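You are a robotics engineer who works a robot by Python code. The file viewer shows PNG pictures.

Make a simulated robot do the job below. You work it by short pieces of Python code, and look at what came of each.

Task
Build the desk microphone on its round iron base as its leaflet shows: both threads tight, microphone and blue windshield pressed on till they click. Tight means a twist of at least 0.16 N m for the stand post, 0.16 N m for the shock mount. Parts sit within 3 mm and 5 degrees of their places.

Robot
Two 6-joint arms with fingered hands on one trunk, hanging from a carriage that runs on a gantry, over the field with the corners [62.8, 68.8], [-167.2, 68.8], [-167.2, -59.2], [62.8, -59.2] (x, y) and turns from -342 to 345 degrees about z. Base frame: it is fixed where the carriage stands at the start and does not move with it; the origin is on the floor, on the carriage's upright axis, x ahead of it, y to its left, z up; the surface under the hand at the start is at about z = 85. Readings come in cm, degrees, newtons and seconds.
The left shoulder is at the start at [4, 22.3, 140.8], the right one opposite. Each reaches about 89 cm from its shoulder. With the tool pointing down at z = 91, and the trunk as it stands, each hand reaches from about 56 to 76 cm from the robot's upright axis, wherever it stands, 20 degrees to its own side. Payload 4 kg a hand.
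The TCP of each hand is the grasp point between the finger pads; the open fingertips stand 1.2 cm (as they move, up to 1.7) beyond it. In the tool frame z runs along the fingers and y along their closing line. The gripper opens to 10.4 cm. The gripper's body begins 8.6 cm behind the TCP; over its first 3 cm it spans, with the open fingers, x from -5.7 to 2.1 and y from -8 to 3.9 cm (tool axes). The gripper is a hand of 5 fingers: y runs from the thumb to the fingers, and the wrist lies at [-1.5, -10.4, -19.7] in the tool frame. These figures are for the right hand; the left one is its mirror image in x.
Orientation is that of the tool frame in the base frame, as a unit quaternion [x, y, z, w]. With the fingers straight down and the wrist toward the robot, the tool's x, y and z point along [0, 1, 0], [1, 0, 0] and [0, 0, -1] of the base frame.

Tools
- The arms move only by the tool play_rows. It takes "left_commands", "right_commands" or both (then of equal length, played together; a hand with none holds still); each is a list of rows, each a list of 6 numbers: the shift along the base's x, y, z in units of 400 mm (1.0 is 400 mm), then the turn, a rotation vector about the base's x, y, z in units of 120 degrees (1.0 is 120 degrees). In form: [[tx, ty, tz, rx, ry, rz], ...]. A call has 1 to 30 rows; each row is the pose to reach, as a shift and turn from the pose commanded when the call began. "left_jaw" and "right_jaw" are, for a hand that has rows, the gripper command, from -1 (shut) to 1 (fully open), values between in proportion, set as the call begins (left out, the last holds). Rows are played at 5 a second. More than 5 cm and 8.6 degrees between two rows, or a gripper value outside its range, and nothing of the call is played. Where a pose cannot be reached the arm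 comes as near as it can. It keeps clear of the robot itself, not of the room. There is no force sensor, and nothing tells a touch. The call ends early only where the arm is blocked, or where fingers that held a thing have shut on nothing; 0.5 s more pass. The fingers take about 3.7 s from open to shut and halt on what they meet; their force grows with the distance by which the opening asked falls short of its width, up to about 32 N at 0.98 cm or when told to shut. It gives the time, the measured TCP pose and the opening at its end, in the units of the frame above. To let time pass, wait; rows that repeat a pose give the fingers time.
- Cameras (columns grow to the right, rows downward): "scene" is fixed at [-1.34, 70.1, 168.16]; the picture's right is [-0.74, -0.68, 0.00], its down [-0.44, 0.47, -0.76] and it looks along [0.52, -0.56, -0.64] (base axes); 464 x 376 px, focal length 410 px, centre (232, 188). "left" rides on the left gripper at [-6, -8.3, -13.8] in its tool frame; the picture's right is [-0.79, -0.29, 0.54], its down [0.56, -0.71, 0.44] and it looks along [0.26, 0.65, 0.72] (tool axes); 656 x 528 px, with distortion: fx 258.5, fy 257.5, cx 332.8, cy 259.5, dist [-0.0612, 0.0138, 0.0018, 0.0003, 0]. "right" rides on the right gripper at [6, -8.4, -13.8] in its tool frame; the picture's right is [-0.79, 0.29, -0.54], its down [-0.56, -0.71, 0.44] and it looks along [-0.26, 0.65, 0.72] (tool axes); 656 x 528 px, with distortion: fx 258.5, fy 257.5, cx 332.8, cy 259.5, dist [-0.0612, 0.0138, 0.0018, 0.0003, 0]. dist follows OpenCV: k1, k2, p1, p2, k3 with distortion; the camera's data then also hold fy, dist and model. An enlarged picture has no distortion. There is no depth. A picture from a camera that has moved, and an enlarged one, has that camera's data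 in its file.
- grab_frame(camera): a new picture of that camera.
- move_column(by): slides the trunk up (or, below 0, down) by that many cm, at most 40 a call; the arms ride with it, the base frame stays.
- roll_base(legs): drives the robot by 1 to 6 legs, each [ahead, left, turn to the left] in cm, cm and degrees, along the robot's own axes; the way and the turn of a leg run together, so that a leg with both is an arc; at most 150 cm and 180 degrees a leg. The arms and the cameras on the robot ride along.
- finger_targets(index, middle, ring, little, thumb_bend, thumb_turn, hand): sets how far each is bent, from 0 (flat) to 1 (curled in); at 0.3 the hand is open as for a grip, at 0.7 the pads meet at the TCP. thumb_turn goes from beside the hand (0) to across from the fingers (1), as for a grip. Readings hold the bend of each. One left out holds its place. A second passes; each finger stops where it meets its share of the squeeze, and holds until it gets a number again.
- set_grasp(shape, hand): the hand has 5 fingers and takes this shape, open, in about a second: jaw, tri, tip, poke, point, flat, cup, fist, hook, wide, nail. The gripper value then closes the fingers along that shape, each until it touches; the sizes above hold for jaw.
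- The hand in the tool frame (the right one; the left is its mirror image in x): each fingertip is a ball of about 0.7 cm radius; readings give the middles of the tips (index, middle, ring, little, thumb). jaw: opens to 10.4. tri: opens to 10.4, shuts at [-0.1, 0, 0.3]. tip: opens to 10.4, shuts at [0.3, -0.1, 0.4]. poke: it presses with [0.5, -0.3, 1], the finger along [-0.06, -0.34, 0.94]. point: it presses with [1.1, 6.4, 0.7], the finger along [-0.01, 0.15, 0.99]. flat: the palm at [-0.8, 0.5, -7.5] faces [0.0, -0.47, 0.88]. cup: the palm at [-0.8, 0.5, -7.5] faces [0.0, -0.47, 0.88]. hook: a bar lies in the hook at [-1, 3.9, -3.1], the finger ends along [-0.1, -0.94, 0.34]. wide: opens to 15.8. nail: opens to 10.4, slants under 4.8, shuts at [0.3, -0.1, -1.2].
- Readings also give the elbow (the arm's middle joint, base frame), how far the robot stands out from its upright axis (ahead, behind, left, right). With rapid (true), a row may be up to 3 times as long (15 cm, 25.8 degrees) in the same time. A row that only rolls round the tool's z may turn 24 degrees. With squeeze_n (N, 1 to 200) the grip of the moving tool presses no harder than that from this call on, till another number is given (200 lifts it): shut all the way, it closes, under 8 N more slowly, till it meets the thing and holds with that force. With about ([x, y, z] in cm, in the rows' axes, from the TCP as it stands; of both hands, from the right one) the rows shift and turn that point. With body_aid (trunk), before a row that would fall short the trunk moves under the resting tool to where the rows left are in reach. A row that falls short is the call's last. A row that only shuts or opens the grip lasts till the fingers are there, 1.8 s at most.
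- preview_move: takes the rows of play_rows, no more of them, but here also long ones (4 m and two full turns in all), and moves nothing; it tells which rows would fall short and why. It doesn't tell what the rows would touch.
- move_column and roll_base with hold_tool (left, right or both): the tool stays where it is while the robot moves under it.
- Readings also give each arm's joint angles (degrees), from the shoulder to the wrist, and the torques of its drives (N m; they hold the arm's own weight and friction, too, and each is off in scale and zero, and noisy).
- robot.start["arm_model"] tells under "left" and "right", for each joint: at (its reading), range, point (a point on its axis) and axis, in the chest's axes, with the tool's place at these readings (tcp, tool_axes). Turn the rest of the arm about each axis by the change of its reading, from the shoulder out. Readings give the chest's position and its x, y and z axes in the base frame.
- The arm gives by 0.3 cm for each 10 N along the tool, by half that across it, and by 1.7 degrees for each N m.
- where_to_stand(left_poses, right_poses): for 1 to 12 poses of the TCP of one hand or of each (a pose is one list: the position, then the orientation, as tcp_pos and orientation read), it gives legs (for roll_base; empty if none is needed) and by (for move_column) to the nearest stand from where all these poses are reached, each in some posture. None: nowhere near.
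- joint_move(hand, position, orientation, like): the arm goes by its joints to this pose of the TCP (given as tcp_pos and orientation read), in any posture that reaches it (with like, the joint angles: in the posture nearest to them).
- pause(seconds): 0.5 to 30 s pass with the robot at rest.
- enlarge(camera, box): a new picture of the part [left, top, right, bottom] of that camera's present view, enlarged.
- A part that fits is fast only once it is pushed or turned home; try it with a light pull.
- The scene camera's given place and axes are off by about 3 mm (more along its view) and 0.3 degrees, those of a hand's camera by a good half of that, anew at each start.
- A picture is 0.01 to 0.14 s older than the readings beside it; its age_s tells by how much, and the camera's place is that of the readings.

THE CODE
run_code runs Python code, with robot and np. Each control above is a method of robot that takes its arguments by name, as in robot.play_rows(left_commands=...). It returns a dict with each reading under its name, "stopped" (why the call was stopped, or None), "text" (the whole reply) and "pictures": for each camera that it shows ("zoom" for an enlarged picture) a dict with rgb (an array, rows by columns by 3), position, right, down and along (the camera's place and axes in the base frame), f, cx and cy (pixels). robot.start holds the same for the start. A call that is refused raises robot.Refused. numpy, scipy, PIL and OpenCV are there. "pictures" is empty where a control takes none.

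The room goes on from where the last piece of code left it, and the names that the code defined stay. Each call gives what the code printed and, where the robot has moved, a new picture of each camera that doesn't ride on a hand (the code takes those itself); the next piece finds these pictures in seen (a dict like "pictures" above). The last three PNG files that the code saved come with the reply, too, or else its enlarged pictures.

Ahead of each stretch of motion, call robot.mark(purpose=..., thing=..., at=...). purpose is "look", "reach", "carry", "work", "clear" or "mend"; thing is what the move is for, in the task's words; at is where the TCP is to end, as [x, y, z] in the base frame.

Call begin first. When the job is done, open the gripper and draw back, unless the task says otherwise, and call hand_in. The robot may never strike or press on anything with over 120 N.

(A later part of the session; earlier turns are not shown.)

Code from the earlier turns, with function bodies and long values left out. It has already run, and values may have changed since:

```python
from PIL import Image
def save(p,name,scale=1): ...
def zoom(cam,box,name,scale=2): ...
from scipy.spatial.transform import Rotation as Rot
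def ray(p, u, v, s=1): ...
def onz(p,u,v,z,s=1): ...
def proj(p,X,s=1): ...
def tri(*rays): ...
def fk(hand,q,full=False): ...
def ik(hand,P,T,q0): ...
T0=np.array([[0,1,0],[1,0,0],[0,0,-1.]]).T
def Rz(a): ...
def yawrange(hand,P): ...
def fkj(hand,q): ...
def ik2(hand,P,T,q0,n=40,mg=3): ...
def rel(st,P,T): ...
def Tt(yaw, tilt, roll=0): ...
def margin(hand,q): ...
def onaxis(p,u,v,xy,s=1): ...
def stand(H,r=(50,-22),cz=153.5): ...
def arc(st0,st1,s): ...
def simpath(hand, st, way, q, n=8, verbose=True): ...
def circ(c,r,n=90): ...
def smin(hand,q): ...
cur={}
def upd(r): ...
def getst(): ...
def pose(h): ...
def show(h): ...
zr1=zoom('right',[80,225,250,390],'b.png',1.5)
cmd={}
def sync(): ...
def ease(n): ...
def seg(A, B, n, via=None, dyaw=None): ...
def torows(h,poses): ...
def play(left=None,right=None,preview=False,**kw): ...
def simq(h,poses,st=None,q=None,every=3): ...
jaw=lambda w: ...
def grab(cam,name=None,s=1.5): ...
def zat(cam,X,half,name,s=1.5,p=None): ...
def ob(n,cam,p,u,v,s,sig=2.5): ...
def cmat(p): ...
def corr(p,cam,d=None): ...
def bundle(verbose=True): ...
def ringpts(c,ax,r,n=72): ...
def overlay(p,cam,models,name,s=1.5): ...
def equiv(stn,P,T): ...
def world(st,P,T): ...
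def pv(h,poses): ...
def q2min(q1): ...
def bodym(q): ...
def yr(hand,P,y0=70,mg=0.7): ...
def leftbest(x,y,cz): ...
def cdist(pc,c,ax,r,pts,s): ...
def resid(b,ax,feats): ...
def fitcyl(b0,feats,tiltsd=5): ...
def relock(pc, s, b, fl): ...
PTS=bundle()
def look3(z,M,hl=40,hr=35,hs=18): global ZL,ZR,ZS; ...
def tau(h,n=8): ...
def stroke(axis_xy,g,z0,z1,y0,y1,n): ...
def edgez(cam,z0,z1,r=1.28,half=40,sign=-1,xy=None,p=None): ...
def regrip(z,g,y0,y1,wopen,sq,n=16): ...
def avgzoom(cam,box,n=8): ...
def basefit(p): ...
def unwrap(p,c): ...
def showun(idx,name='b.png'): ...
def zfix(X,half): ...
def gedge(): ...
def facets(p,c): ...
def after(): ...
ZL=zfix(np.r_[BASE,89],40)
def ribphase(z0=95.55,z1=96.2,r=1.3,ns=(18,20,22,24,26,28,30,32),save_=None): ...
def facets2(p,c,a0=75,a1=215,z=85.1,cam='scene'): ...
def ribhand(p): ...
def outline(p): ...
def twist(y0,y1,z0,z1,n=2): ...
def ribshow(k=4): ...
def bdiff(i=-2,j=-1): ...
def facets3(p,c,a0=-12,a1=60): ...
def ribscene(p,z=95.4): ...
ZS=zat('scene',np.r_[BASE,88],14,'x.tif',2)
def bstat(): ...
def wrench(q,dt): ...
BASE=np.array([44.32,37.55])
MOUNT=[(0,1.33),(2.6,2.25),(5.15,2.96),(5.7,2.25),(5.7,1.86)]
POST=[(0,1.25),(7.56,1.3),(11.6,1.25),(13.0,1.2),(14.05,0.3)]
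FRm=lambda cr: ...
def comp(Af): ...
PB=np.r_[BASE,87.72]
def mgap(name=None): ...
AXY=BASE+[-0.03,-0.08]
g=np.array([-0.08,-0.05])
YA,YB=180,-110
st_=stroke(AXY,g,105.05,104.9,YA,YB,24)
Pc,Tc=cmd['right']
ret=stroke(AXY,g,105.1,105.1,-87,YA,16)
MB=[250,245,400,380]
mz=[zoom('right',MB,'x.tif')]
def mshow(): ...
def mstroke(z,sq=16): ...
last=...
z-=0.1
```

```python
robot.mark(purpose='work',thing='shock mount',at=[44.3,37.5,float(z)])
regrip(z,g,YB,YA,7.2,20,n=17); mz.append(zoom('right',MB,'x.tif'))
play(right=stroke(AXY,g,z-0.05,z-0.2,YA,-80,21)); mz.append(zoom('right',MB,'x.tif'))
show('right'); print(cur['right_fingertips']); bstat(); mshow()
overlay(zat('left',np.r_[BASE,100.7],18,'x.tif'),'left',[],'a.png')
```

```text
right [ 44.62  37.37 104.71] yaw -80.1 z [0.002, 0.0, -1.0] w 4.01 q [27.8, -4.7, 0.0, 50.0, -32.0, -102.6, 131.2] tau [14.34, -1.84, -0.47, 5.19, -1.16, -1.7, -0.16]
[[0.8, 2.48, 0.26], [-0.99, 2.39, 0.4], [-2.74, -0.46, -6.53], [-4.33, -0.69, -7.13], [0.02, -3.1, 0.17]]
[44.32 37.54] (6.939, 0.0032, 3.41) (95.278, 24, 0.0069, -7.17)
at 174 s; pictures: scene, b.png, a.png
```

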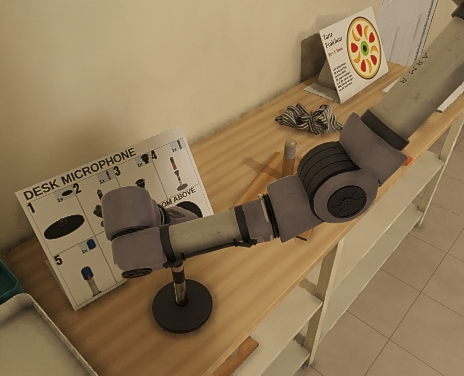

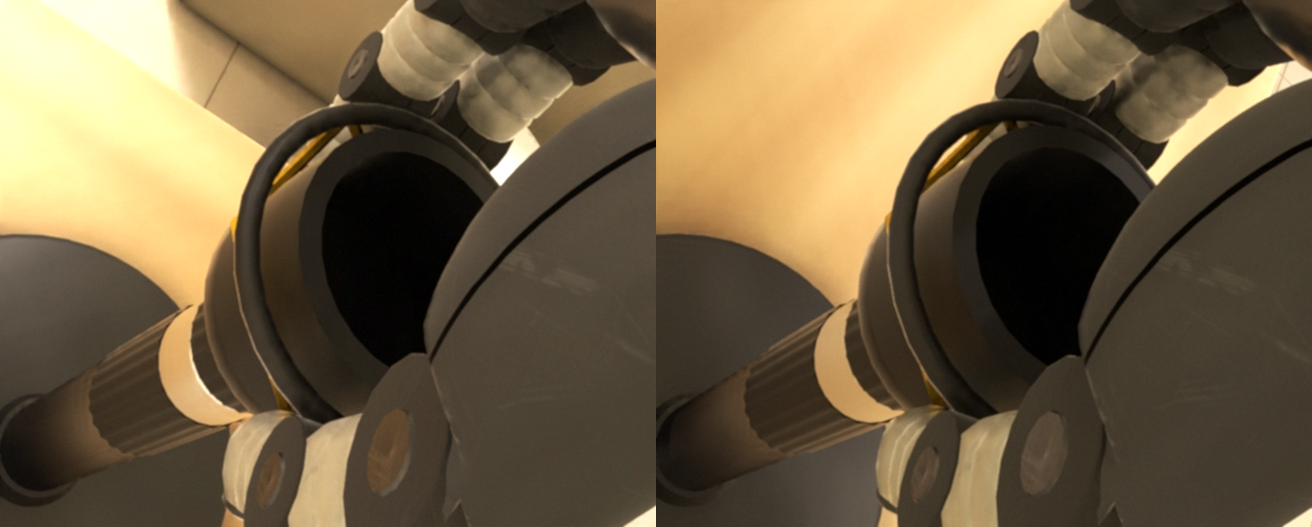

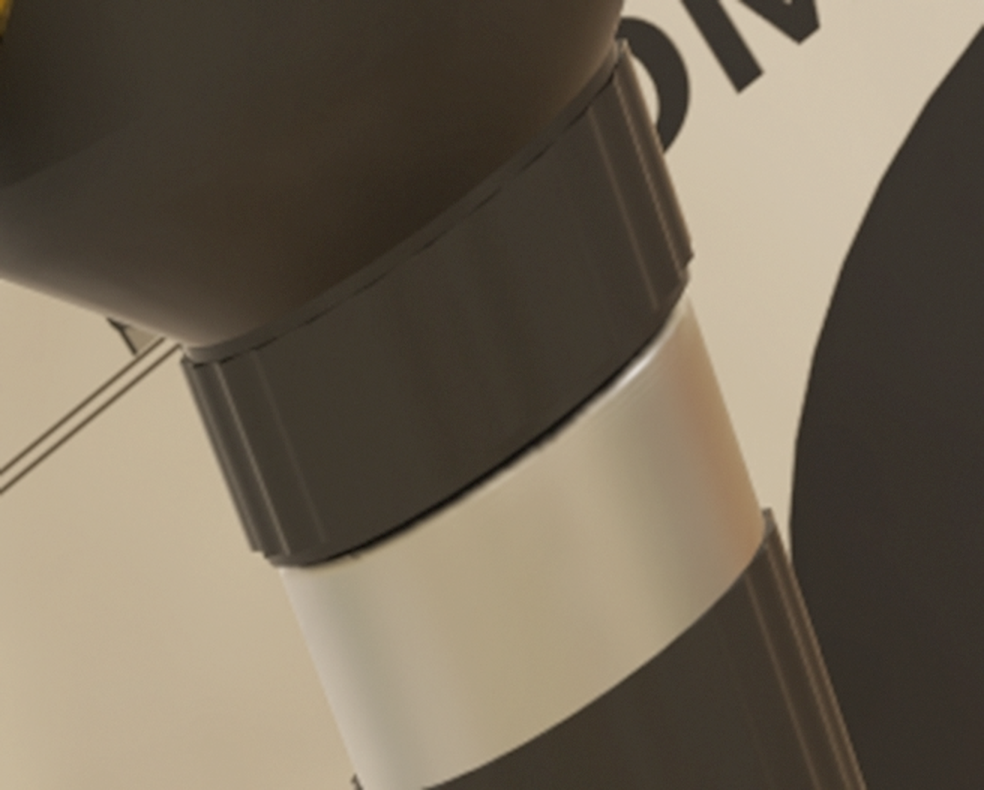

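```python
play(right=stroke(AXY,g,z-0.2,z-0.21,-80,YB,4)); print(cur['right_fingertips']); z-=0.1
robot.mark(purpose='work',thing='shock mount',at=[44.3,37.5,float(z)])
regrip(z,g,YB,160,7.2,24,n=16); mz.append(zoom('right',MB,'x.tif')); show('right'); print(cur['right_fingertips'])
def vangle():
    # bearing of the lower tips of the yellow cords, mod 90, from the left camera
    p=zat('left',np.r_[BASE,104.3],36,'x.tif'); pc=corr(p,'left'); im=p['rgb'].astype(float); ye=np.clip(im[...,0]-im[...,2]*1.8-25,0,None)
    a0=np.degrees(np.arctan2(*(pc['position'][:2]-BASE)[::-1])); ys,xs=np.nonzero(ye>25); pts=[]
    for u,v in zip(xs[::3],ys[::3]):
        o,d=ray(pc,u,v); oc=o[:2]-BASE; A_=d[:2]@d[:2]; B_=oc@d[:2]; D=B_*B_-A_*(oc@oc-2.35**2)
        if D>0: X=o+d*(-B_-np.sqrt(D))/A_; pts.append((np.degrees(np.arctan2(X[1]-BASE[1],X[0]-BASE[0]))%360,X[2]))
    pts=np.array(pts); pts=pts[np.abs(pts[:,0]-a0)<55]; lo=pts[pts[:,1]<np.sort(pts[:,1])[2]+0.08]
    return round(float(np.degrees(np.angle(np.mean(np.exp(4j*np.radians(lo[:,0])))))/4%90),1)
print(vangle())
def mtw(y0,y1,z0,z1,n):
    play(right=stroke(AXY,g,z0,z1,y0,y1,n)); mz.append(zoom('right',MB,'x.tif'))
    show('right'); print(cur['right_fingertips'],'V',vangle()); bstat(); mshow()
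mtw(160,125,z-0.1,z-0.25,5)
overlay(zat('left',np.r_[BASE,100.7],18,'x.tif'),'left',[],'a.png')
```

```text
[[0.8, 2.48, 0.26], [-0.99, 2.39, 0.4], [-2.74, -0.46, -6.53], [-4.33, -0.69, -7.13], [-0.08, -3.17, 0.28]]
right [ 44.26  37.29 104.76] yaw 160.0 z [-0.007, 0.003, -1.0] w 4.0 q [31.2, 14.6, 0.0, 53.7, 45.1, -104.5, -117.6] tau [16.97, 3.95, -0.09, 5.91, 0.42, -0.7, -0.03]
[[0.81, 2.64, 0.39], [-1.04, 2.52, 0.43], [-2.6, -0.71, -5.99], [-4.25, -1.02, -6.61], [-0.06, -3.13, 0.31]]
34.9
right [ 44.01  37.57 104.64] yaw 125.7 z [-0.001, 0.004, -1.0] w 3.89 q [16.8, 19.6, 0.0, 74.6, 55.6, -87.4, -83.1] tau [13.76, 5.69, -0.53, 6.32, -0.37, 1.16, 0.29]
[[0.83, 2.42, 0.31], [-1.04, 2.52, 0.43], [-2.66, -0.3, -6.54], [-4.32, -0.71, -7.05], [-0.46, -3.1, 0.18]] V 42.1
[44.3  37.55] (6.938, 0.0034, 3.44) (95.261, 24, 0.0068, 6.22)
at 184 s; pictures: scene, b.png, a.png
```

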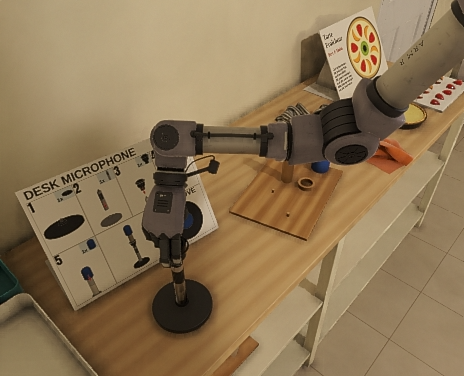

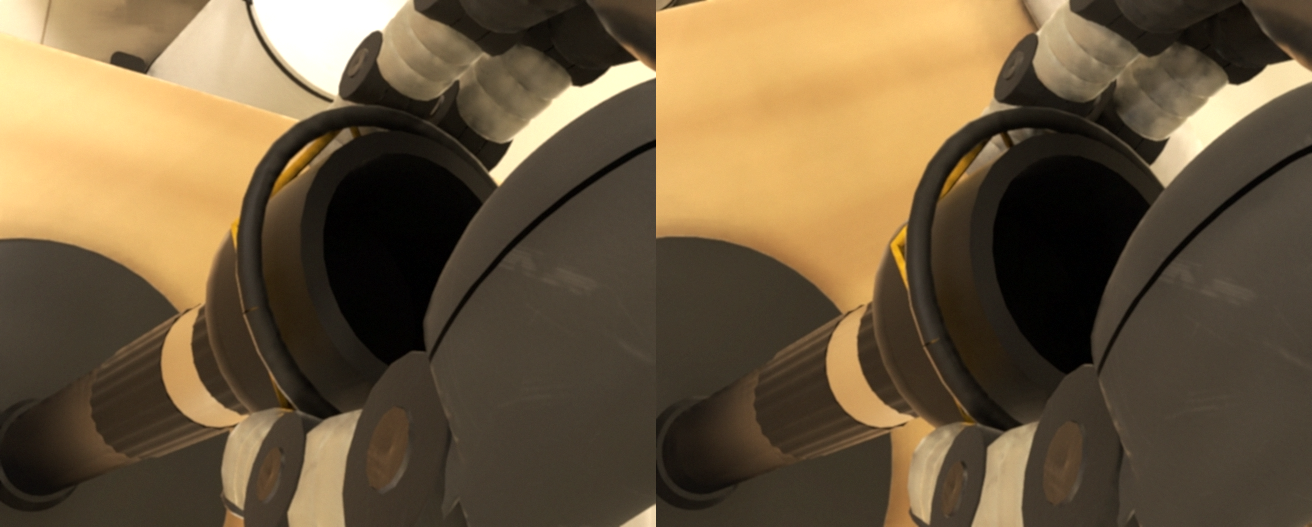

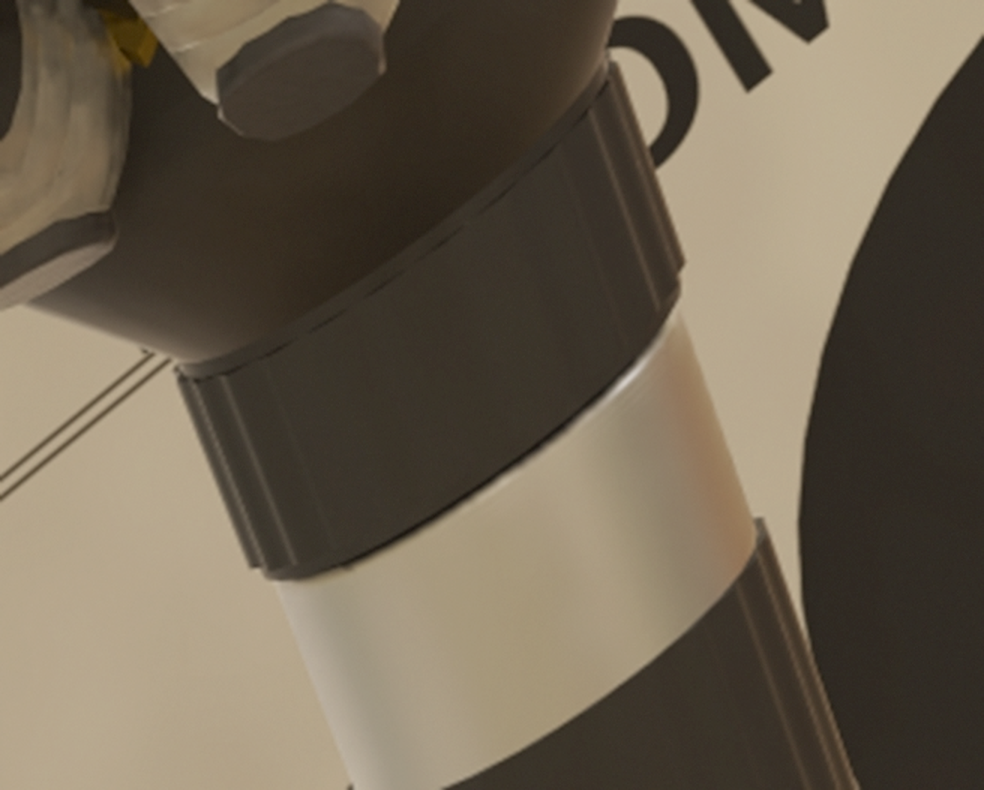

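```python
ref=np.array([12.6,5.77,0,6.0,-0.23,0.13,-0.1])
print(wrench(cur['right_joint angles'],np.array(cur['right_joint torques'])-ref))
zmic=zoom('scene',[275,130,340,190],'x.tif',2.5)
MIC=[(0,1.8),(10,1.8),(14.2,1.8),(15.05,1.3)]
WIND=[(0,2.9),(5.8,2.9),(7.1,1.6)]
wb=onz(corr(zmic,'scene'),778,598,85.8,2.5); print(wb)
overlay(zmic,'scene',[(np.r_[PTS['mic'][:2],85.8],[0,0,1],MIC),(wb,[0,0,1],WIND)],'a.png',2.5)
overlay(zr1,'right',[(np.r_[PTS['mic'][:2],85.8],[0,0,1],MIC),(wb,[0,0,1],WIND)],'b.png')
```

```text
(array([ 2.07,  2.2 , -1.08, -0.03, -0.02, -0.62]), array([0.85, 0.62, 0.99, 0.14, 0.14, 0.1 ]))
[ 49.36 -27.75  85.8 ]
at 184 s; pictures: a.png, b.png
```

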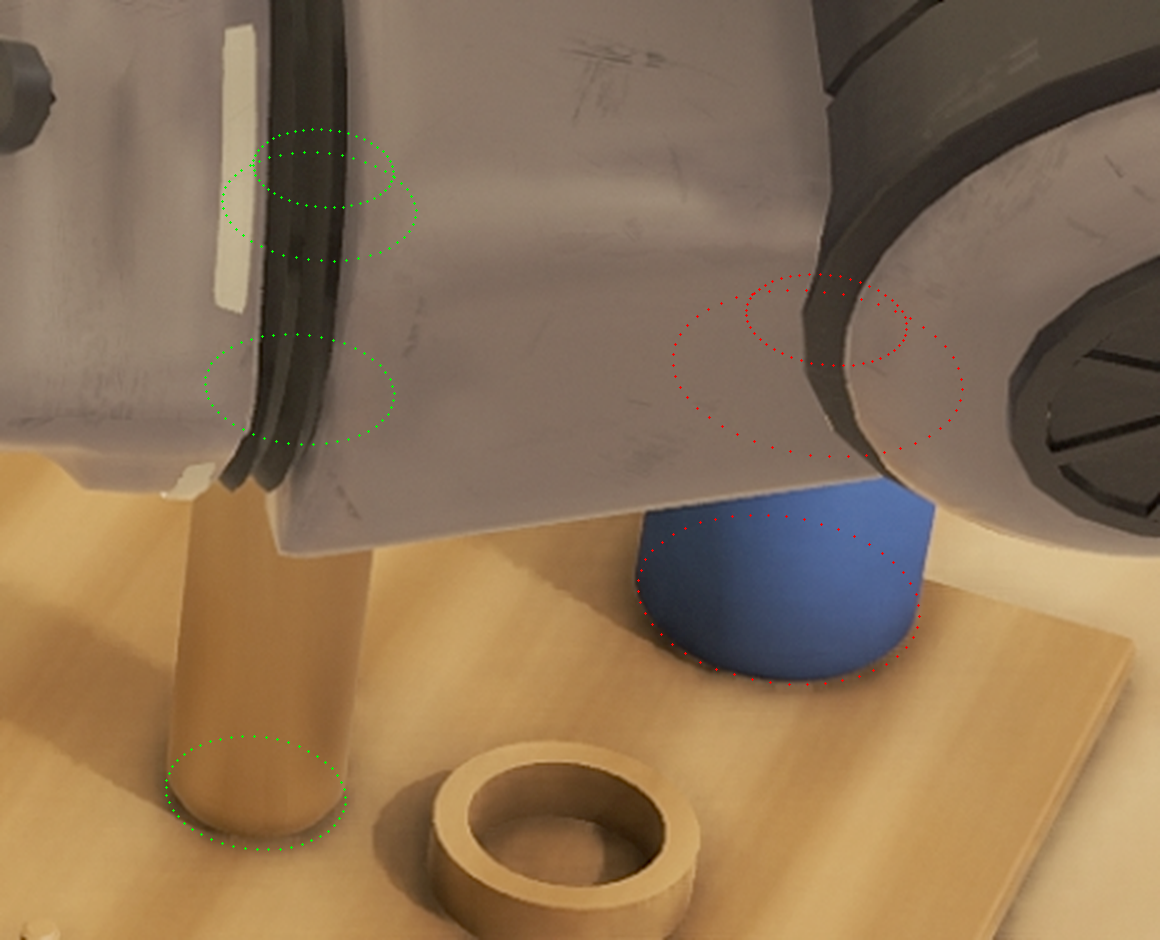

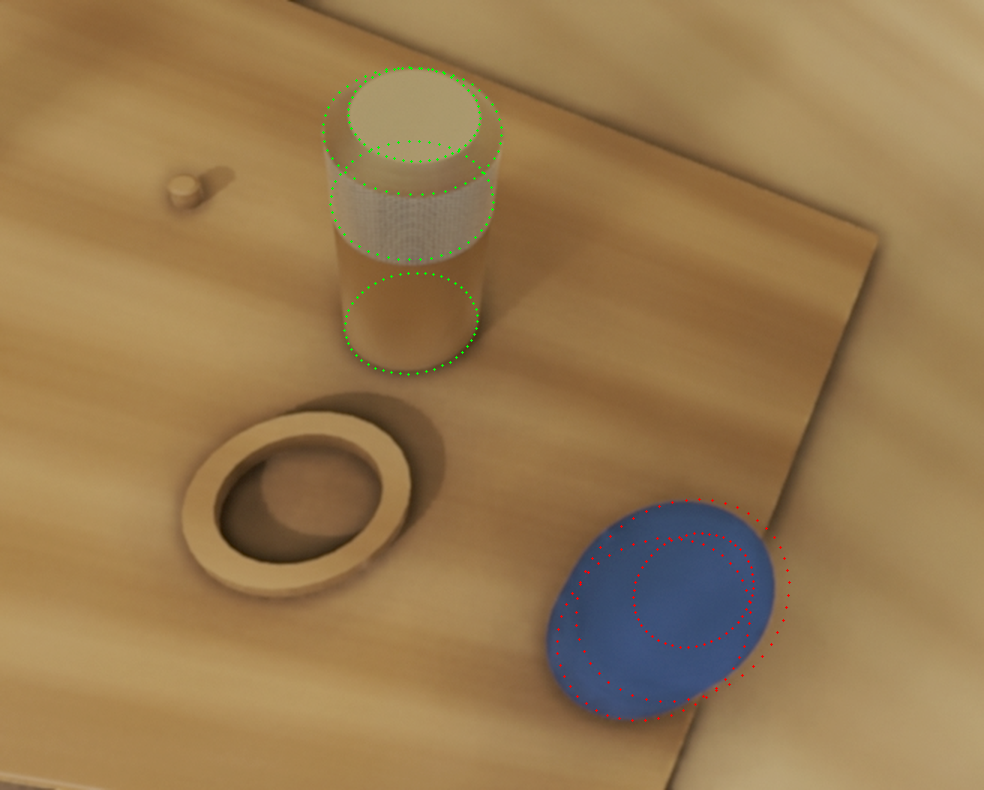

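```python
MC=PTS['mic'][:2].copy(); WD=np.array([49.3,-27.6])
def feas(st,P,yaw,seed):
    q,e=ik2('right',*rel(st,P,Rz(yaw)@T0),seed,40,3)
    return (smin('right',q) if e<0.1 and bodym(q)>2 and q[5]<0 else 0),q
def besty(st,xy,zs,seed,ys):
    o=[(round(min(feas(st,np.r_[xy,z],y,seed)[0] for z in zs),1),y) for y in ys]; return [(float(a),b) for a,b in o if a>3]
for st in ([-6,12,40,160],[-3,9,42,160],[-2,12,36,160],[0,5,48,160],[2,10,40,160]):
    st=np.array(st,float); print(st,rel(st,np.r_[BASE,0],T0)[0][:2])
    print('  mic',besty(st,MC,(98.2,106),[-5,50,0,70,80,-70,-90],range(20,161,20)))
    print('  wind',besty(st,WD,(90,98),[-5,45,0,50,80,-60,-90],range(0,141,20)))
    print('  place',besty(st,BASE,(116,125),[20,5,0,95,20,-100,-50],range(60,161,20)))
```

```text
[ -6.  12.  40. 160.] [ 54.97 -12.77]
  mic [(4.5, 80)]
  wind []
  place [(9.3, 100), (9.9, 120)]
[ -3.   9.  42. 160.] [ 54.27 -10.45]
  mic [(3.5, 80), (5.0, 100), (4.0, 120)]
  wind []
  place [(9.6, 120)]
[ -2.  12.  36. 160.] [52.49 -6.56]
  mic [(3.8, 20), (5.1, 80), (4.7, 100), (3.4, 120)]
  wind []
  place []
[  0.   5.  48. 160.] [ 53.85 -11.16]
  mic [(3.1, 100), (4.4, 120), (4.9, 140), (5.4, 160)]
  wind []
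  place [(9.3, 120)]
[  2.  10.  40. 160.] [50.13 -6.1 ]
  mic [(4.2, 100), (5.1, 120), (5.4, 140), (5.3, 160)]
  wind []
  place []
at 184 s; pictures: none, as the robot has not moved
```

```python
ST2=np.array([-3.3,9,43,160.])
for cz in (152,149): print('wind',cz,besty(np.r_[ST2[:3],cz],WD,(90,96),[-5,45,0,50,80,-60,-90],range(0,141,10)))
print('mic',besty(ST2,MC,(98.2,106),[-5,50,0,70,80,-70,-90],range(60,141,10)),'place',besty(ST2,BASE,(116,125),[20,5,0,95,20,-100,-50],range(80,151,10)))
robot.mark(purpose='clear',thing='shock mount',at=[44.3,30,111])
Pc,Tc=cmd['right']
play(right=[(Pc,Tc)]+seg((Pc,Tc),(np.array([44.3,30,111]),Rz(115)@T0),8,via=[Pc+[0,0,6],Pc+[0,0,7]]),right_jaw=jaw(8))
show('right'); bstat(); print('V',vangle())
robot.mark(purpose='reach',thing='microphone',at=[53.6,-15.2,98.2])
leg=arc(getst(),ST2,1)[1]
r=upd(robot.roll_base(legs=[[float(leg[0]),float(leg[1]),float(ST2[2]-getst()[2])]],hold_tool='left')); print(r.get('cut short'),getst()); sync()
show('right');show('left')
zmic=zoom('scene',[275,130,340,190],'x.tif',2.5)
overlay(zmic,'scene',[(np.r_[MC,85.8],[0,0,1],MIC),(np.r_[WD,85.8],[0,0,1],WIND)],'a.png',2)
zl8=zat('left',np.r_[BASE,104],55,'x.tif'); overlay(zl8,'left',[(np.r_[BASE,100.75],[0,0,1],MOUNT),(PB,[0,0,1],POST[1:4])],'b.png')
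```

```text
wind 152 [(4.2, 80), (3.5, 90)]
wind 149 [(3.5, 100), (3.6, 110), (3.3, 120), (3.1, 130), (3.1, 140)]
mic [(3.4, 80), (4.4, 90), (4.8, 100), (4.4, 110), (3.9, 120), (3.3, 130)] place [(9.1, 100), (9.3, 110), (9.6, 120)]
right [ 44.36  29.92 111.25] yaw 115.0 z [0.0, -0.002, -1.0] w 7.96 q [1.2, 36.7, 0.0, 98.2, 69.7, -80.2, -62.7] tau [9.0, 9.95, -0.47, 4.57, 0.03, 0.19, -0.2]
[44.29 37.57] (6.938, 0.0028, 3.16) (95.242, 24, 0.007, 6.1)
V 42.4
None [ -3.39   8.89  42.93 160.04]
right [ 52.73  10.44 111.19] yaw 110.0 z [0.001, -0.004, -1.0] w 7.96 q [1.2, 36.7, 0.0, 98.2, 69.7, -80.3, -62.7] tau [8.08, 8.62, -0.13, 5.2, -0.07, 0.24, -0.1]
left [ 15.43  65.07 101.54] yaw -4.4 z [0.274, -0.019, -0.962] w 0.0 q [11.0, 17.8, 0.0, 72.2, 66.8, -56.9, -70.6] tau [12.14, 6.27, -0.73, 7.7, 0.38, 0.45, 0.01]
at 192 s; pictures: scene, a.png, b.png
```

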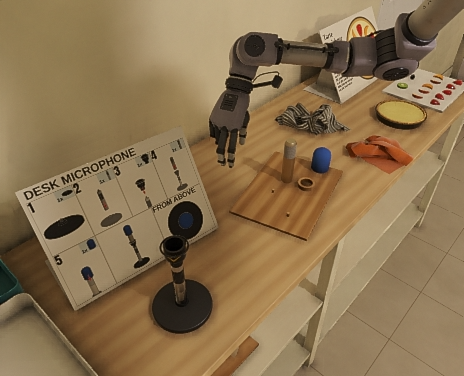

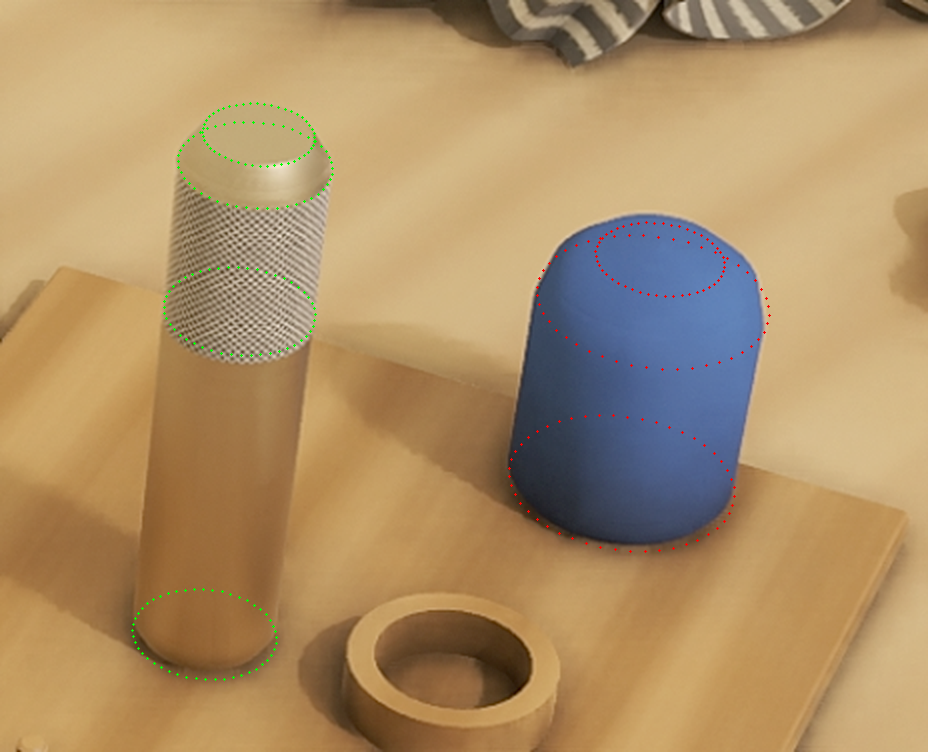

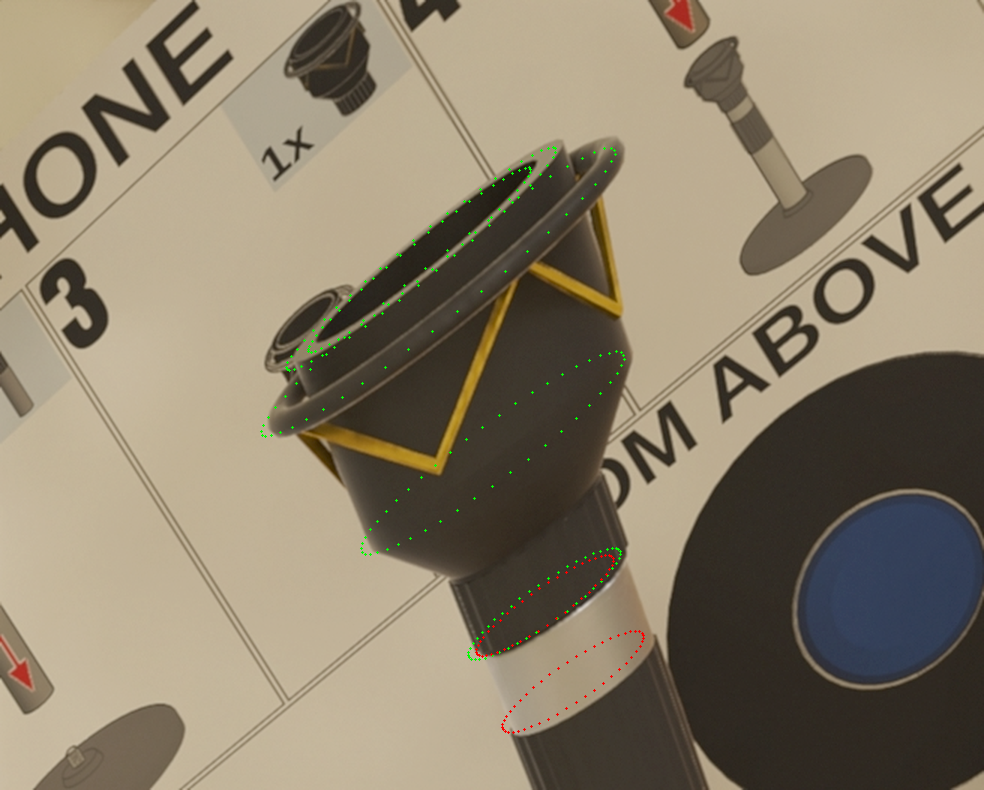

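```python
T=Rz(100)@T0; Gm=np.array([-0.1,-0.15,0])
rp=seg(cmd['right'],(np.r_[MC,104]-T@Gm,T),11,via=[[53.5,-12,110]])
simq('right',rp,every=5)
robot.mark(purpose='reach',thing='microphone',at=[53.6,-15.2,98.2])
play(right=rp,right_jaw=jaw(6.5)); show('right')
zr12=zat('right',np.r_[MC,96],70,'x.tif'); overlay(zr12,'right',[(np.r_[MC,85.8],[0,0,1],MIC)],'a.png')
zr13=zat('right',np.r_[WD,90],90,'x.tif'); overlay(zr13,'right',[(np.r_[WD,85.8],[0,0,1],WIND)],'b.png',1)
```

```text
0 [ -2.  41.   0.  99.  74. -77. -63.] e 0.00 s 8.0
5 [-27.  67.   0.  90. 109. -52. -84.] e 0.00 s 5.0
10 [-25.  62.   0.  76. 114. -55. -97.] e 0.00 s 5.4
right [ 53.37 -15.18 103.87] yaw 100.0 z [-0.001, 0.008, -1.0] w 6.45 q [-25.3, 62.4, 0.0, 75.3, 114.5, -55.3, -97.7] tau [1.88, 14.87, -1.13, 1.34, -0.03, -0.07, -0.02]
at 195 s; pictures: scene, a.png, b.png
```

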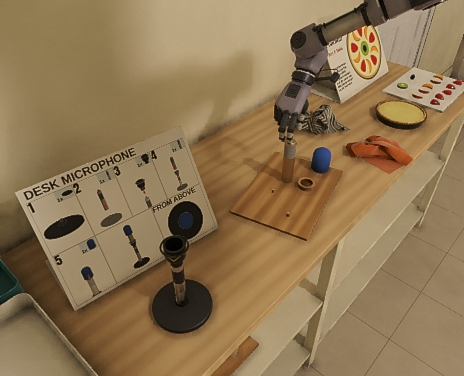

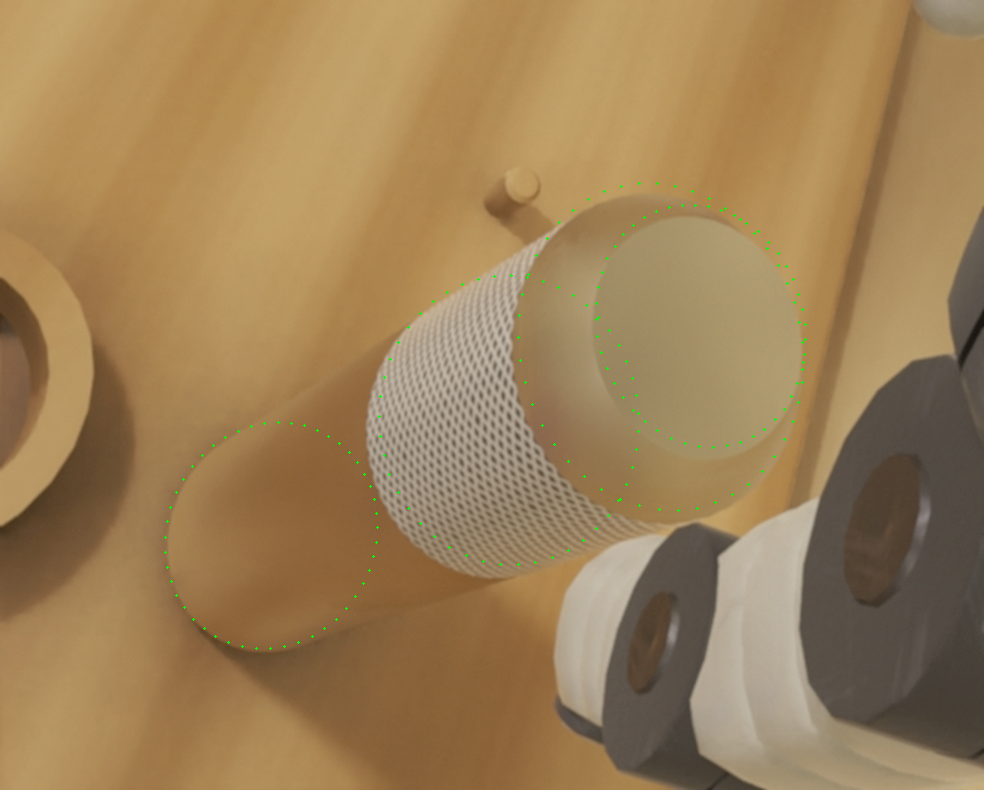

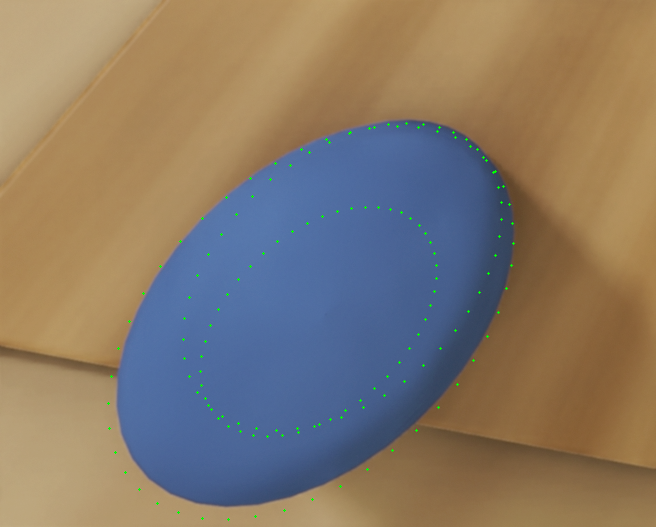

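```python
MC=onz(corr(zr12,'right'),698,337,100.85,1.5)[:2]; print(MC); WD=np.array([49.33,-27.52])
Pc=cmd['right'][0]; Pm=pose('right')[0]; tgt=np.r_[MC,98.1]-T@Gm
Pn=Pc+0.7*(Pc-Pm)*0+tgt-Pm
robot.mark(purpose='reach',thing='microphone',at=tgt.tolist())
play(right=seg(cmd['right'],(Pn,T),6),right_jaw=jaw(5.2)); show('right')
play(right=[(Pn,T)],right_jaw=-1,squeeze_n=32)
show('right');print(cur['right_fingertips'])
zr14=zat('right',np.r_[MC,95],85,'x.tif'); overlay(zr14,'right',[(np.r_[MC,85.8],[0,0,1],MIC)],'a.png')
zs10=zat('scene',np.r_[MC,94],36,'x.tif'); overlay(zs10,'scene',[(np.r_[MC,85.8],[0,0,1],MIC)],'b.png',2)
```

```text
[ 53.64 -15.42]
right [ 53.72 -15.22  98.3 ] yaw 100.1 z [0.004, 0.0, -1.0] w 5.22 q [-12.0, 50.7, 0.0, 60.3, 102.2, -63.0, -103.9] tau [2.63, 14.64, -0.68, 2.42, 0.01, -0.19, -0.04]
right [ 53.7  -15.22  98.29] yaw 100.0 z [0.004, 0.0, -1.0] w 2.64 q [-12.1, 50.7, 0.0, 60.4, 102.2, -62.9, -103.8] tau [2.58, 15.44, -0.07, 2.79, 0.14, -0.19, -0.1]
[[0.69, 1.94, 0.36], [-1.09, 2.12, 0.33], [-2.56, -0.69, -6.01], [-4.18, -0.8, -6.61], [-0.17, -2.24, 0.27]]
at 198 s; pictures: scene, a.png, b.png
```

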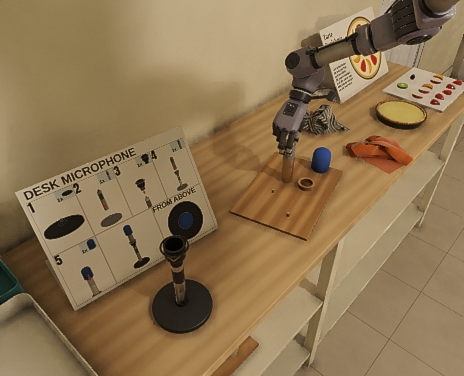

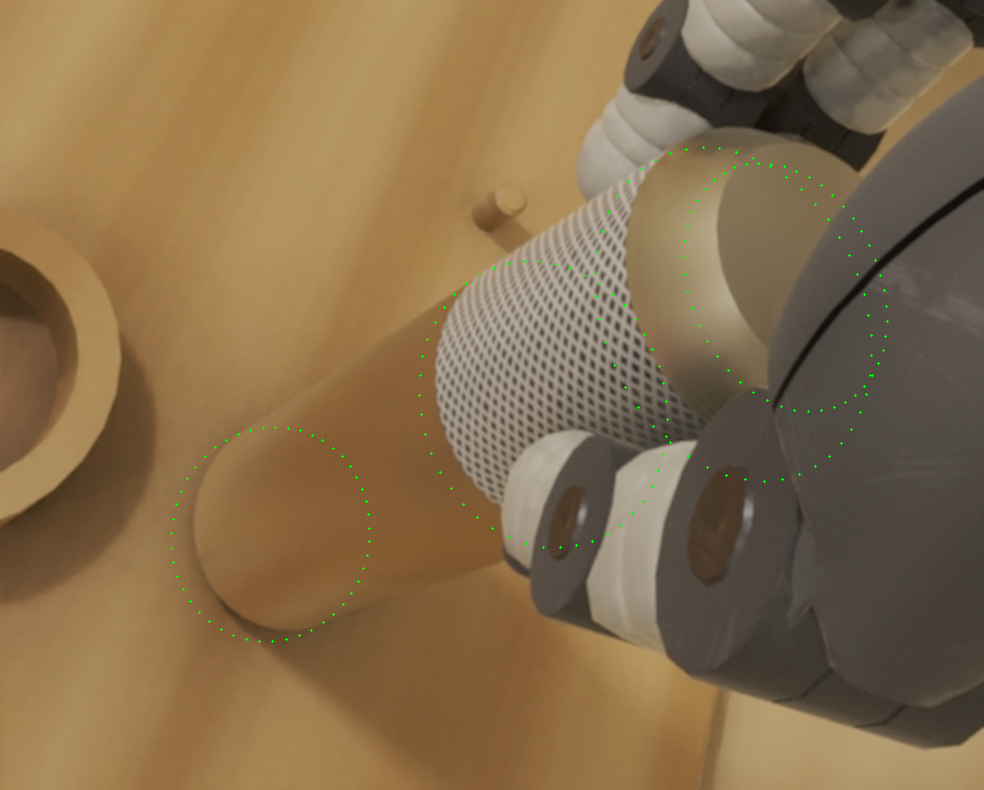

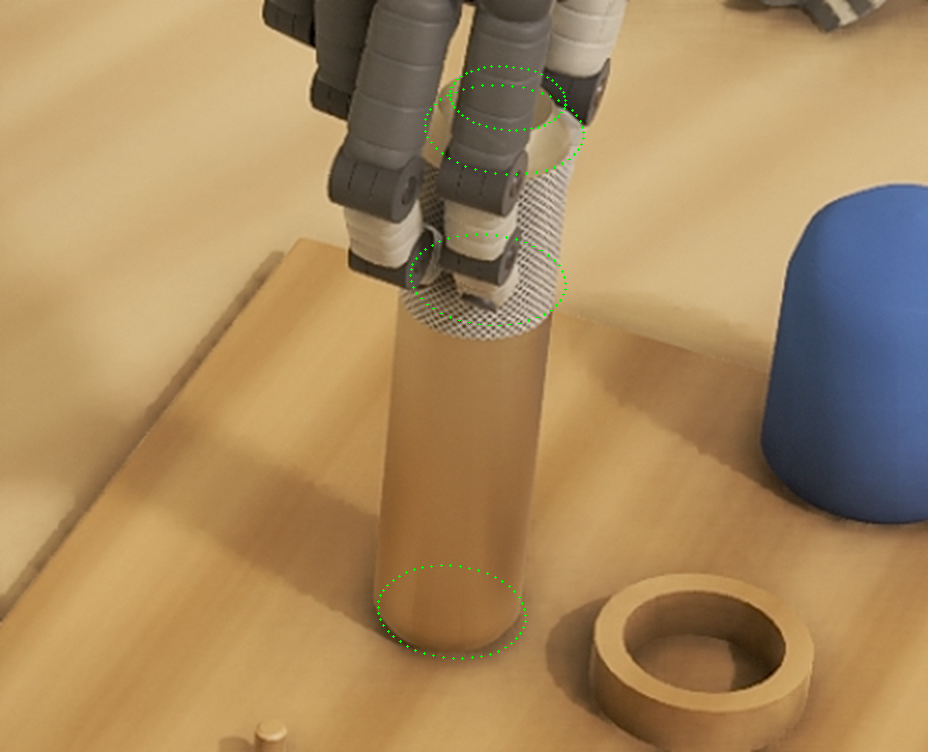

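```python
BASE=np.array([44.30,37.56]); PB=np.r_[BASE,87.72]; MB0=np.r_[BASE,100.75]
Pm,Tm=pose('right'); Gf=Tm.T@(np.array([53.68,-15.2,85.8])-Pm); print(Gf)
T=Rz(112)@T0; P=np.r_[BASE,107.6]-T@Gf
Pc=cmd['right'][0]
rp=seg(cmd['right'],(P,T),24,via=[Pc+[0,0,9],[52,0,107],[46,30,126],P+[0,0,5]])
print([(p.round(1).tolist()) for p,_ in rp[::2]]); print(max(np.linalg.norm(a[0]-b_[0]) for a,b_ in zip(rp,rp[1:])))
simq('right',rp,every=4); r=play(right=rp,preview=True)
if r['text'].startswith('every'):
    robot.mark(purpose='carry',thing='microphone',at=P.tolist())
    play(right=rp); show('right'); print(cur['right_fingertips'],getst())
    MIC=[(0,1.55),(0.3,1.8),(9.8,1.8),(14.2,1.8),(15.05,1.3)]
    look3(109,[(np.r_[BASE,107.6],[0,0,1],MIC),(MB0,[0,0,1],MOUNT[2:])],hl=70,hr=95,hs=48)
```

```text
[ 0.07  0.03 12.49]
[[53.6, -15.1, 99.2], [53.5, -14.2, 101.4], [53.2, -11.6, 103.9], [52.5, -6.8, 106.7], [51.3, 0.3, 110.2], [49.8, 9.0, 114.0], [48.2, 18.0, 117.8], [46.7, 25.9, 120.7], [45.6, 31.8, 122.3], [44.8, 35.3, 122.5], [44.5, 37.0, 121.8], [44.4, 37.5, 120.6]]
5.022636566163654
0 [ -14.   52.    0.   63.  104.  -62. -102.] e 0.00 s 5.1
4 [-23.  60.   0.  80. 106. -56. -91.] e 0.00 s 5.8
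8 [-20.  58.   0. 103.  88. -56. -64.] e 0.01 s 6.1
12 [  5.  26.   0. 113.  57. -91. -46.] e 0.00 s 7.8
16 [  22.   -1.    0.  104.   34. -106.  -51.] e 0.00 s 8.8
20 [  27.   -9.    0.   95.   26. -103.  -55.] e 0.01 s 9.8
23 [  26.   -9.    0.   92.   26. -101.  -57.] e 0.00 s 10.2
every row is in reach
right fingertips at the last pose, as now bent (base frame): [[43.0, 39.1, 119.6], [44.5, 39.9, 119.7], [47.0, 37.9, 126.0], [48.6, 38.3, 126.6], [45.3, 35.6, 119.7]]
Traceback (most recent call last):
  File "code79", line 10, in <module>
    play(right=rp); show('right'); print(cur['right_fingertips'],getst())
    ~~~~^^^^^^^^^^
  File "code17", line 36, in play
    r=upd(robot.play_rows(**args,**kw))
          ~~~~~~~~~~~~~~~^^^^^^^^^^^^^
Refused: row 12 steps farther than a row can; nothing moved
at 198 s; pictures: scene
```

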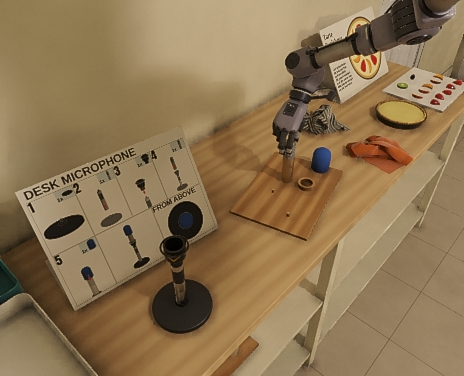

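```python
rp=seg(cmd['right'],(P,T),27,via=[Pc+[0,0,9],[52,0,107],[46,30,126],P+[0,0,5]])
robot.mark(purpose='carry',thing='microphone',at=P.tolist())
play(right=rp); show('right'); print(cur['right_fingertips'],getst())
MIC=[(0,1.55),(0.3,1.8),(9.8,1.8),(14.2,1.8),(15.05,1.3)]
look3(110,[(np.r_[BASE,107.6],[0,0,1],MIC),(MB0,[0,0,1],MOUNT[2:])],hl=70,hr=85,hs=48)
```

```text
right [ 44.32  37.55 120.04] yaw 111.7 z [-0.004, -0.001, -1.0] w 2.34 q [26.5, -8.8, 0.0, 91.9, 26.1, -101.1, -56.8] tau [15.38, -3.36, -0.39, 7.81, 0.01, 0.48, -0.1]
[[0.69, 1.94, 0.36], [-1.09, 2.12, 0.33], [-2.6, -0.48, -6.61], [-4.32, -0.64, -7.14], [-0.01, -2.25, 0.27]] [ -3.39   8.88  42.93 160.04]
at 204 s; pictures: scene, a.png, b.png, c.png
```

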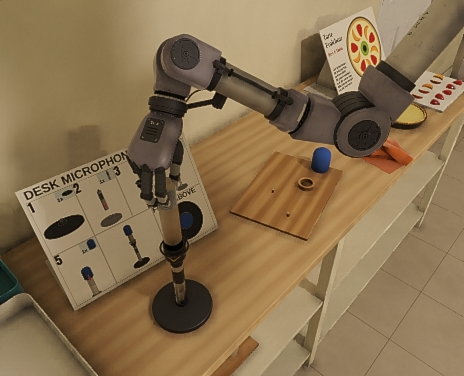

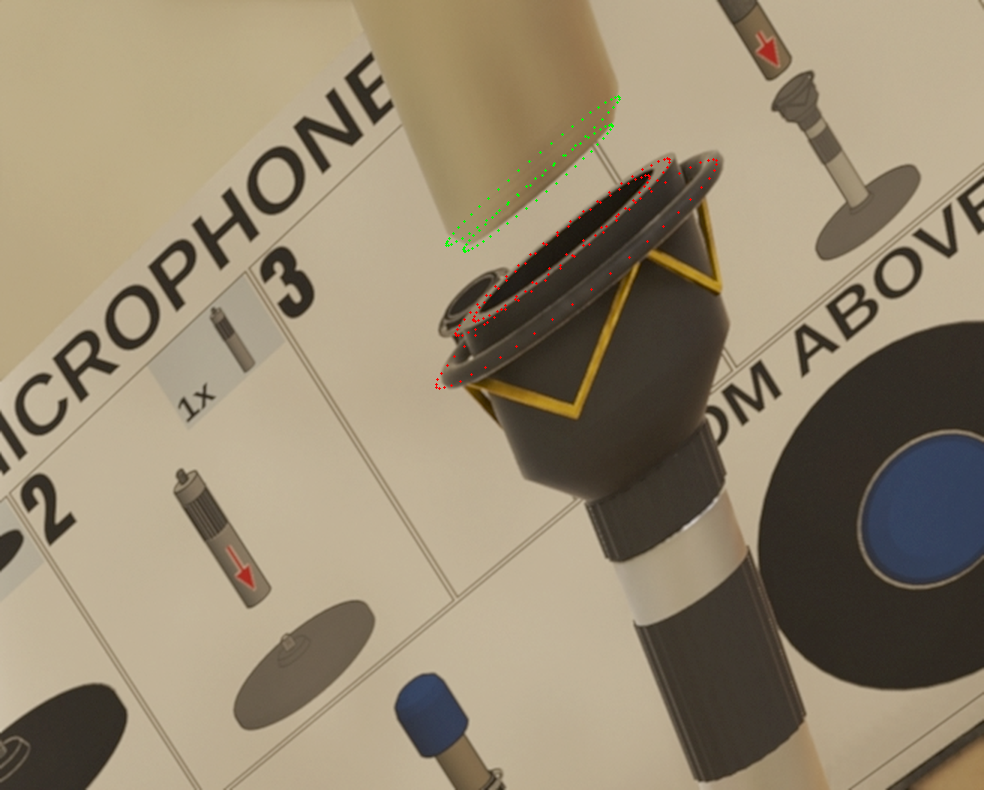

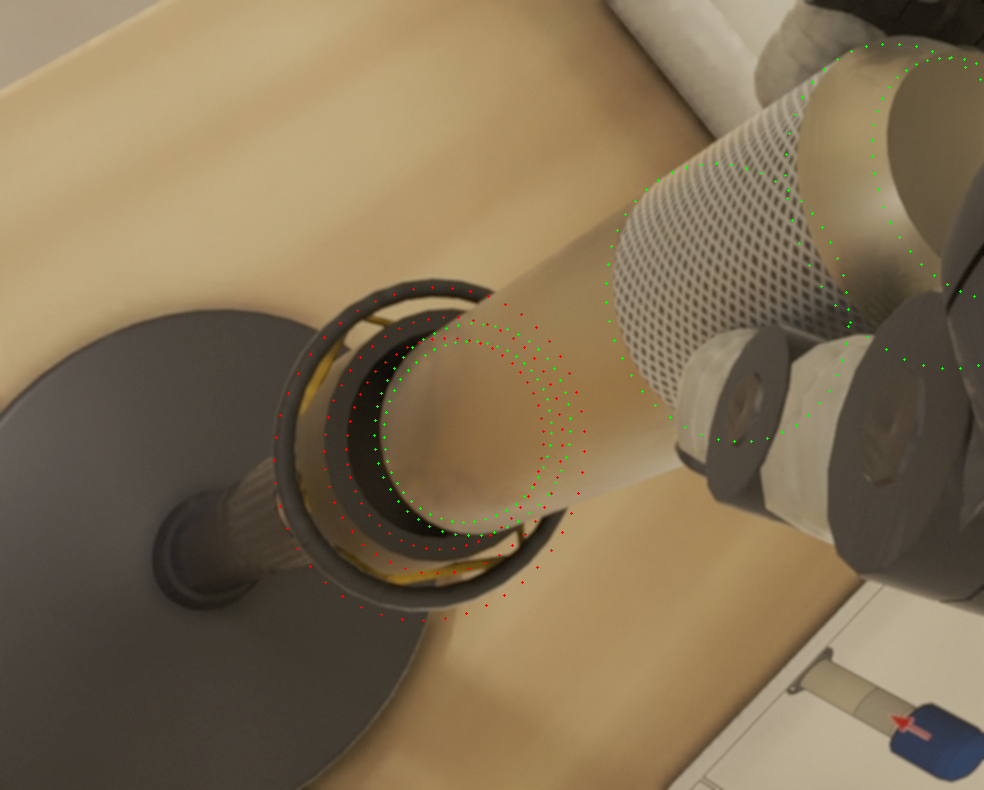

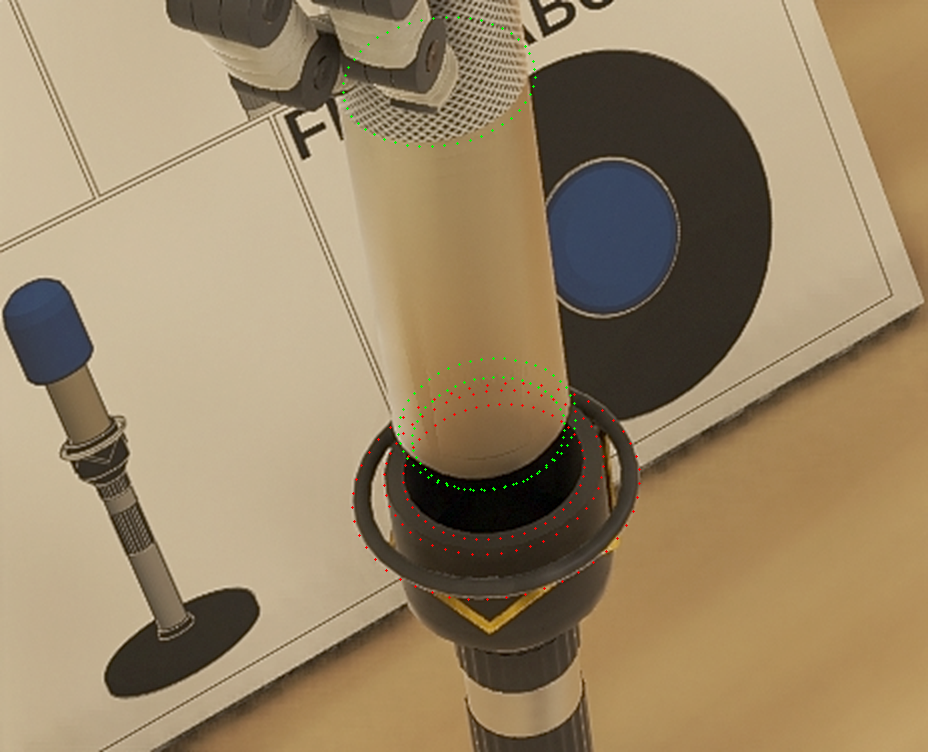

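```python
cl=relock(corr(ZL,'left'),1.5,MB0,[('s',3,2.25,[(524,474),(729,320),(678,160)]),('s',0.5,1.33,[(587,508),(606,555),(709,422),(726,470)]),('c',-1.5,1.27,[(640,627),(700,603),(745,558)])])
cr=relock(corr(ZR,'right'),1.5,MB0,[('c',5.15,2.96,[(274,450),(300,362),(370,292),(435,279),(310,555),(420,611),(510,582),(563,515)]),('c',5.7,1.86,[(348,440),(375,367),(380,510)])])
cs=relock(corr(ZS,'scene'),2,MB0,[('c',5.7,1.86,[(404,478),(482,534),(582,455),(560,505)]),('c',5.15,2.96,[(352,500),(638,480)])])
FL=[(cl,1.5,'s',2,1.8,[(352,3),(405,130),(447,228),(586,2),(619,92)]),(cl,1.5,'c',0,1.55,[(480,243),(545,195),(595,147)])]
FR=[(cr,1.5,'c',0.4,1.8,[(379,430),(400,362),(410,506),(465,534)]),(cr,1.5,'s',5,1.8,[(500,288),(610,217),(580,503),(675,470)]),(cr,1.5,'c',9.8,1.8,[(614,280),(630,350),(640,205)]),(cr,1.5,'c',15.05,1.3,[(888,130),(905,200),(915,68),(940,250)])]
FS=[(cs,2,'s',4,1.8,[(347,140),(392,425),(535,130),(571,400)]),(cs,2,'c',0.4,1.8,[(480,479),(420,460),(545,455)]),(cs,2,'c',9.8,1.8,[(425,143),(370,130),(490,127)])]
bm,axm=fitcyl(np.r_[BASE,107.6],FL+FR+FS); print(bm[:2]-BASE)
```

```text
relock [-0.2  -0.03] 2.2
relock [-0.02  0.19] 3.6
relock [0.02 0.12] 1.5
fit [ 44.46  37.5  107.49   0.11   0.79] sd [0.02 0.02 0.02 0.11 0.15] rms px 2.6
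[ 0.16 -0.06]
at 204 s; pictures: none, as the robot has not moved
```

```python
Pc,Tc=cmd['right']; Pm0=pose('right')[0]; tau0=np.array(cur['right_joint torques'])
Rf=Rot.from_rotvec(np.cross(axm,[0,0,1])).as_matrix()
d=np.r_[BASE-bm[:2],0]+(Rf@(Pm0-bm)-(Pm0-bm)); T=Rf@Tc; PI=Pc+d; print(d)
robot.mark(purpose='carry',thing='microphone',at=(PI+[0,0,-3]).tolist())
play(right=[(PI+[0,0,z_],T) for z_ in(-0.2,-0.5,-0.8,-1.1,-1.45,-1.85,-2.25,-2.6,-2.9)])
show('right');print(pose('right')[0]-Pm0,cur['right_fingertips'])
def micz(): return edgez('scene',113,116,r=1.8,half=25,sign=1)
look3(110,[(np.r_[BASE,104.6],[0,0,1],MIC[2:]),(MB0,[0,0,1],MOUNT[2:])],hl=70,hr=85,hs=48)
```

```text
[-0.19 -0.12 -0.  ]
right [ 44.04  37.6  117.12] yaw 112.0 z [0.001, 0.016, -1.0] w 2.34 q [24.5, -8.4, 0.0, 89.5, 26.6, -96.6, -59.5] tau [15.31, -2.51, -0.58, 7.02, 0.07, 0.58, -0.08]
[-0.28  0.05 -2.92] [[0.69, 1.94, 0.36], [-1.09, 2.12, 0.33], [-2.6, -0.48, -6.61], [-4.32, -0.64, -7.14], [-0.01, -2.25, 0.27]]
at 206 s; pictures: scene, a.png, b.png, c.png
```

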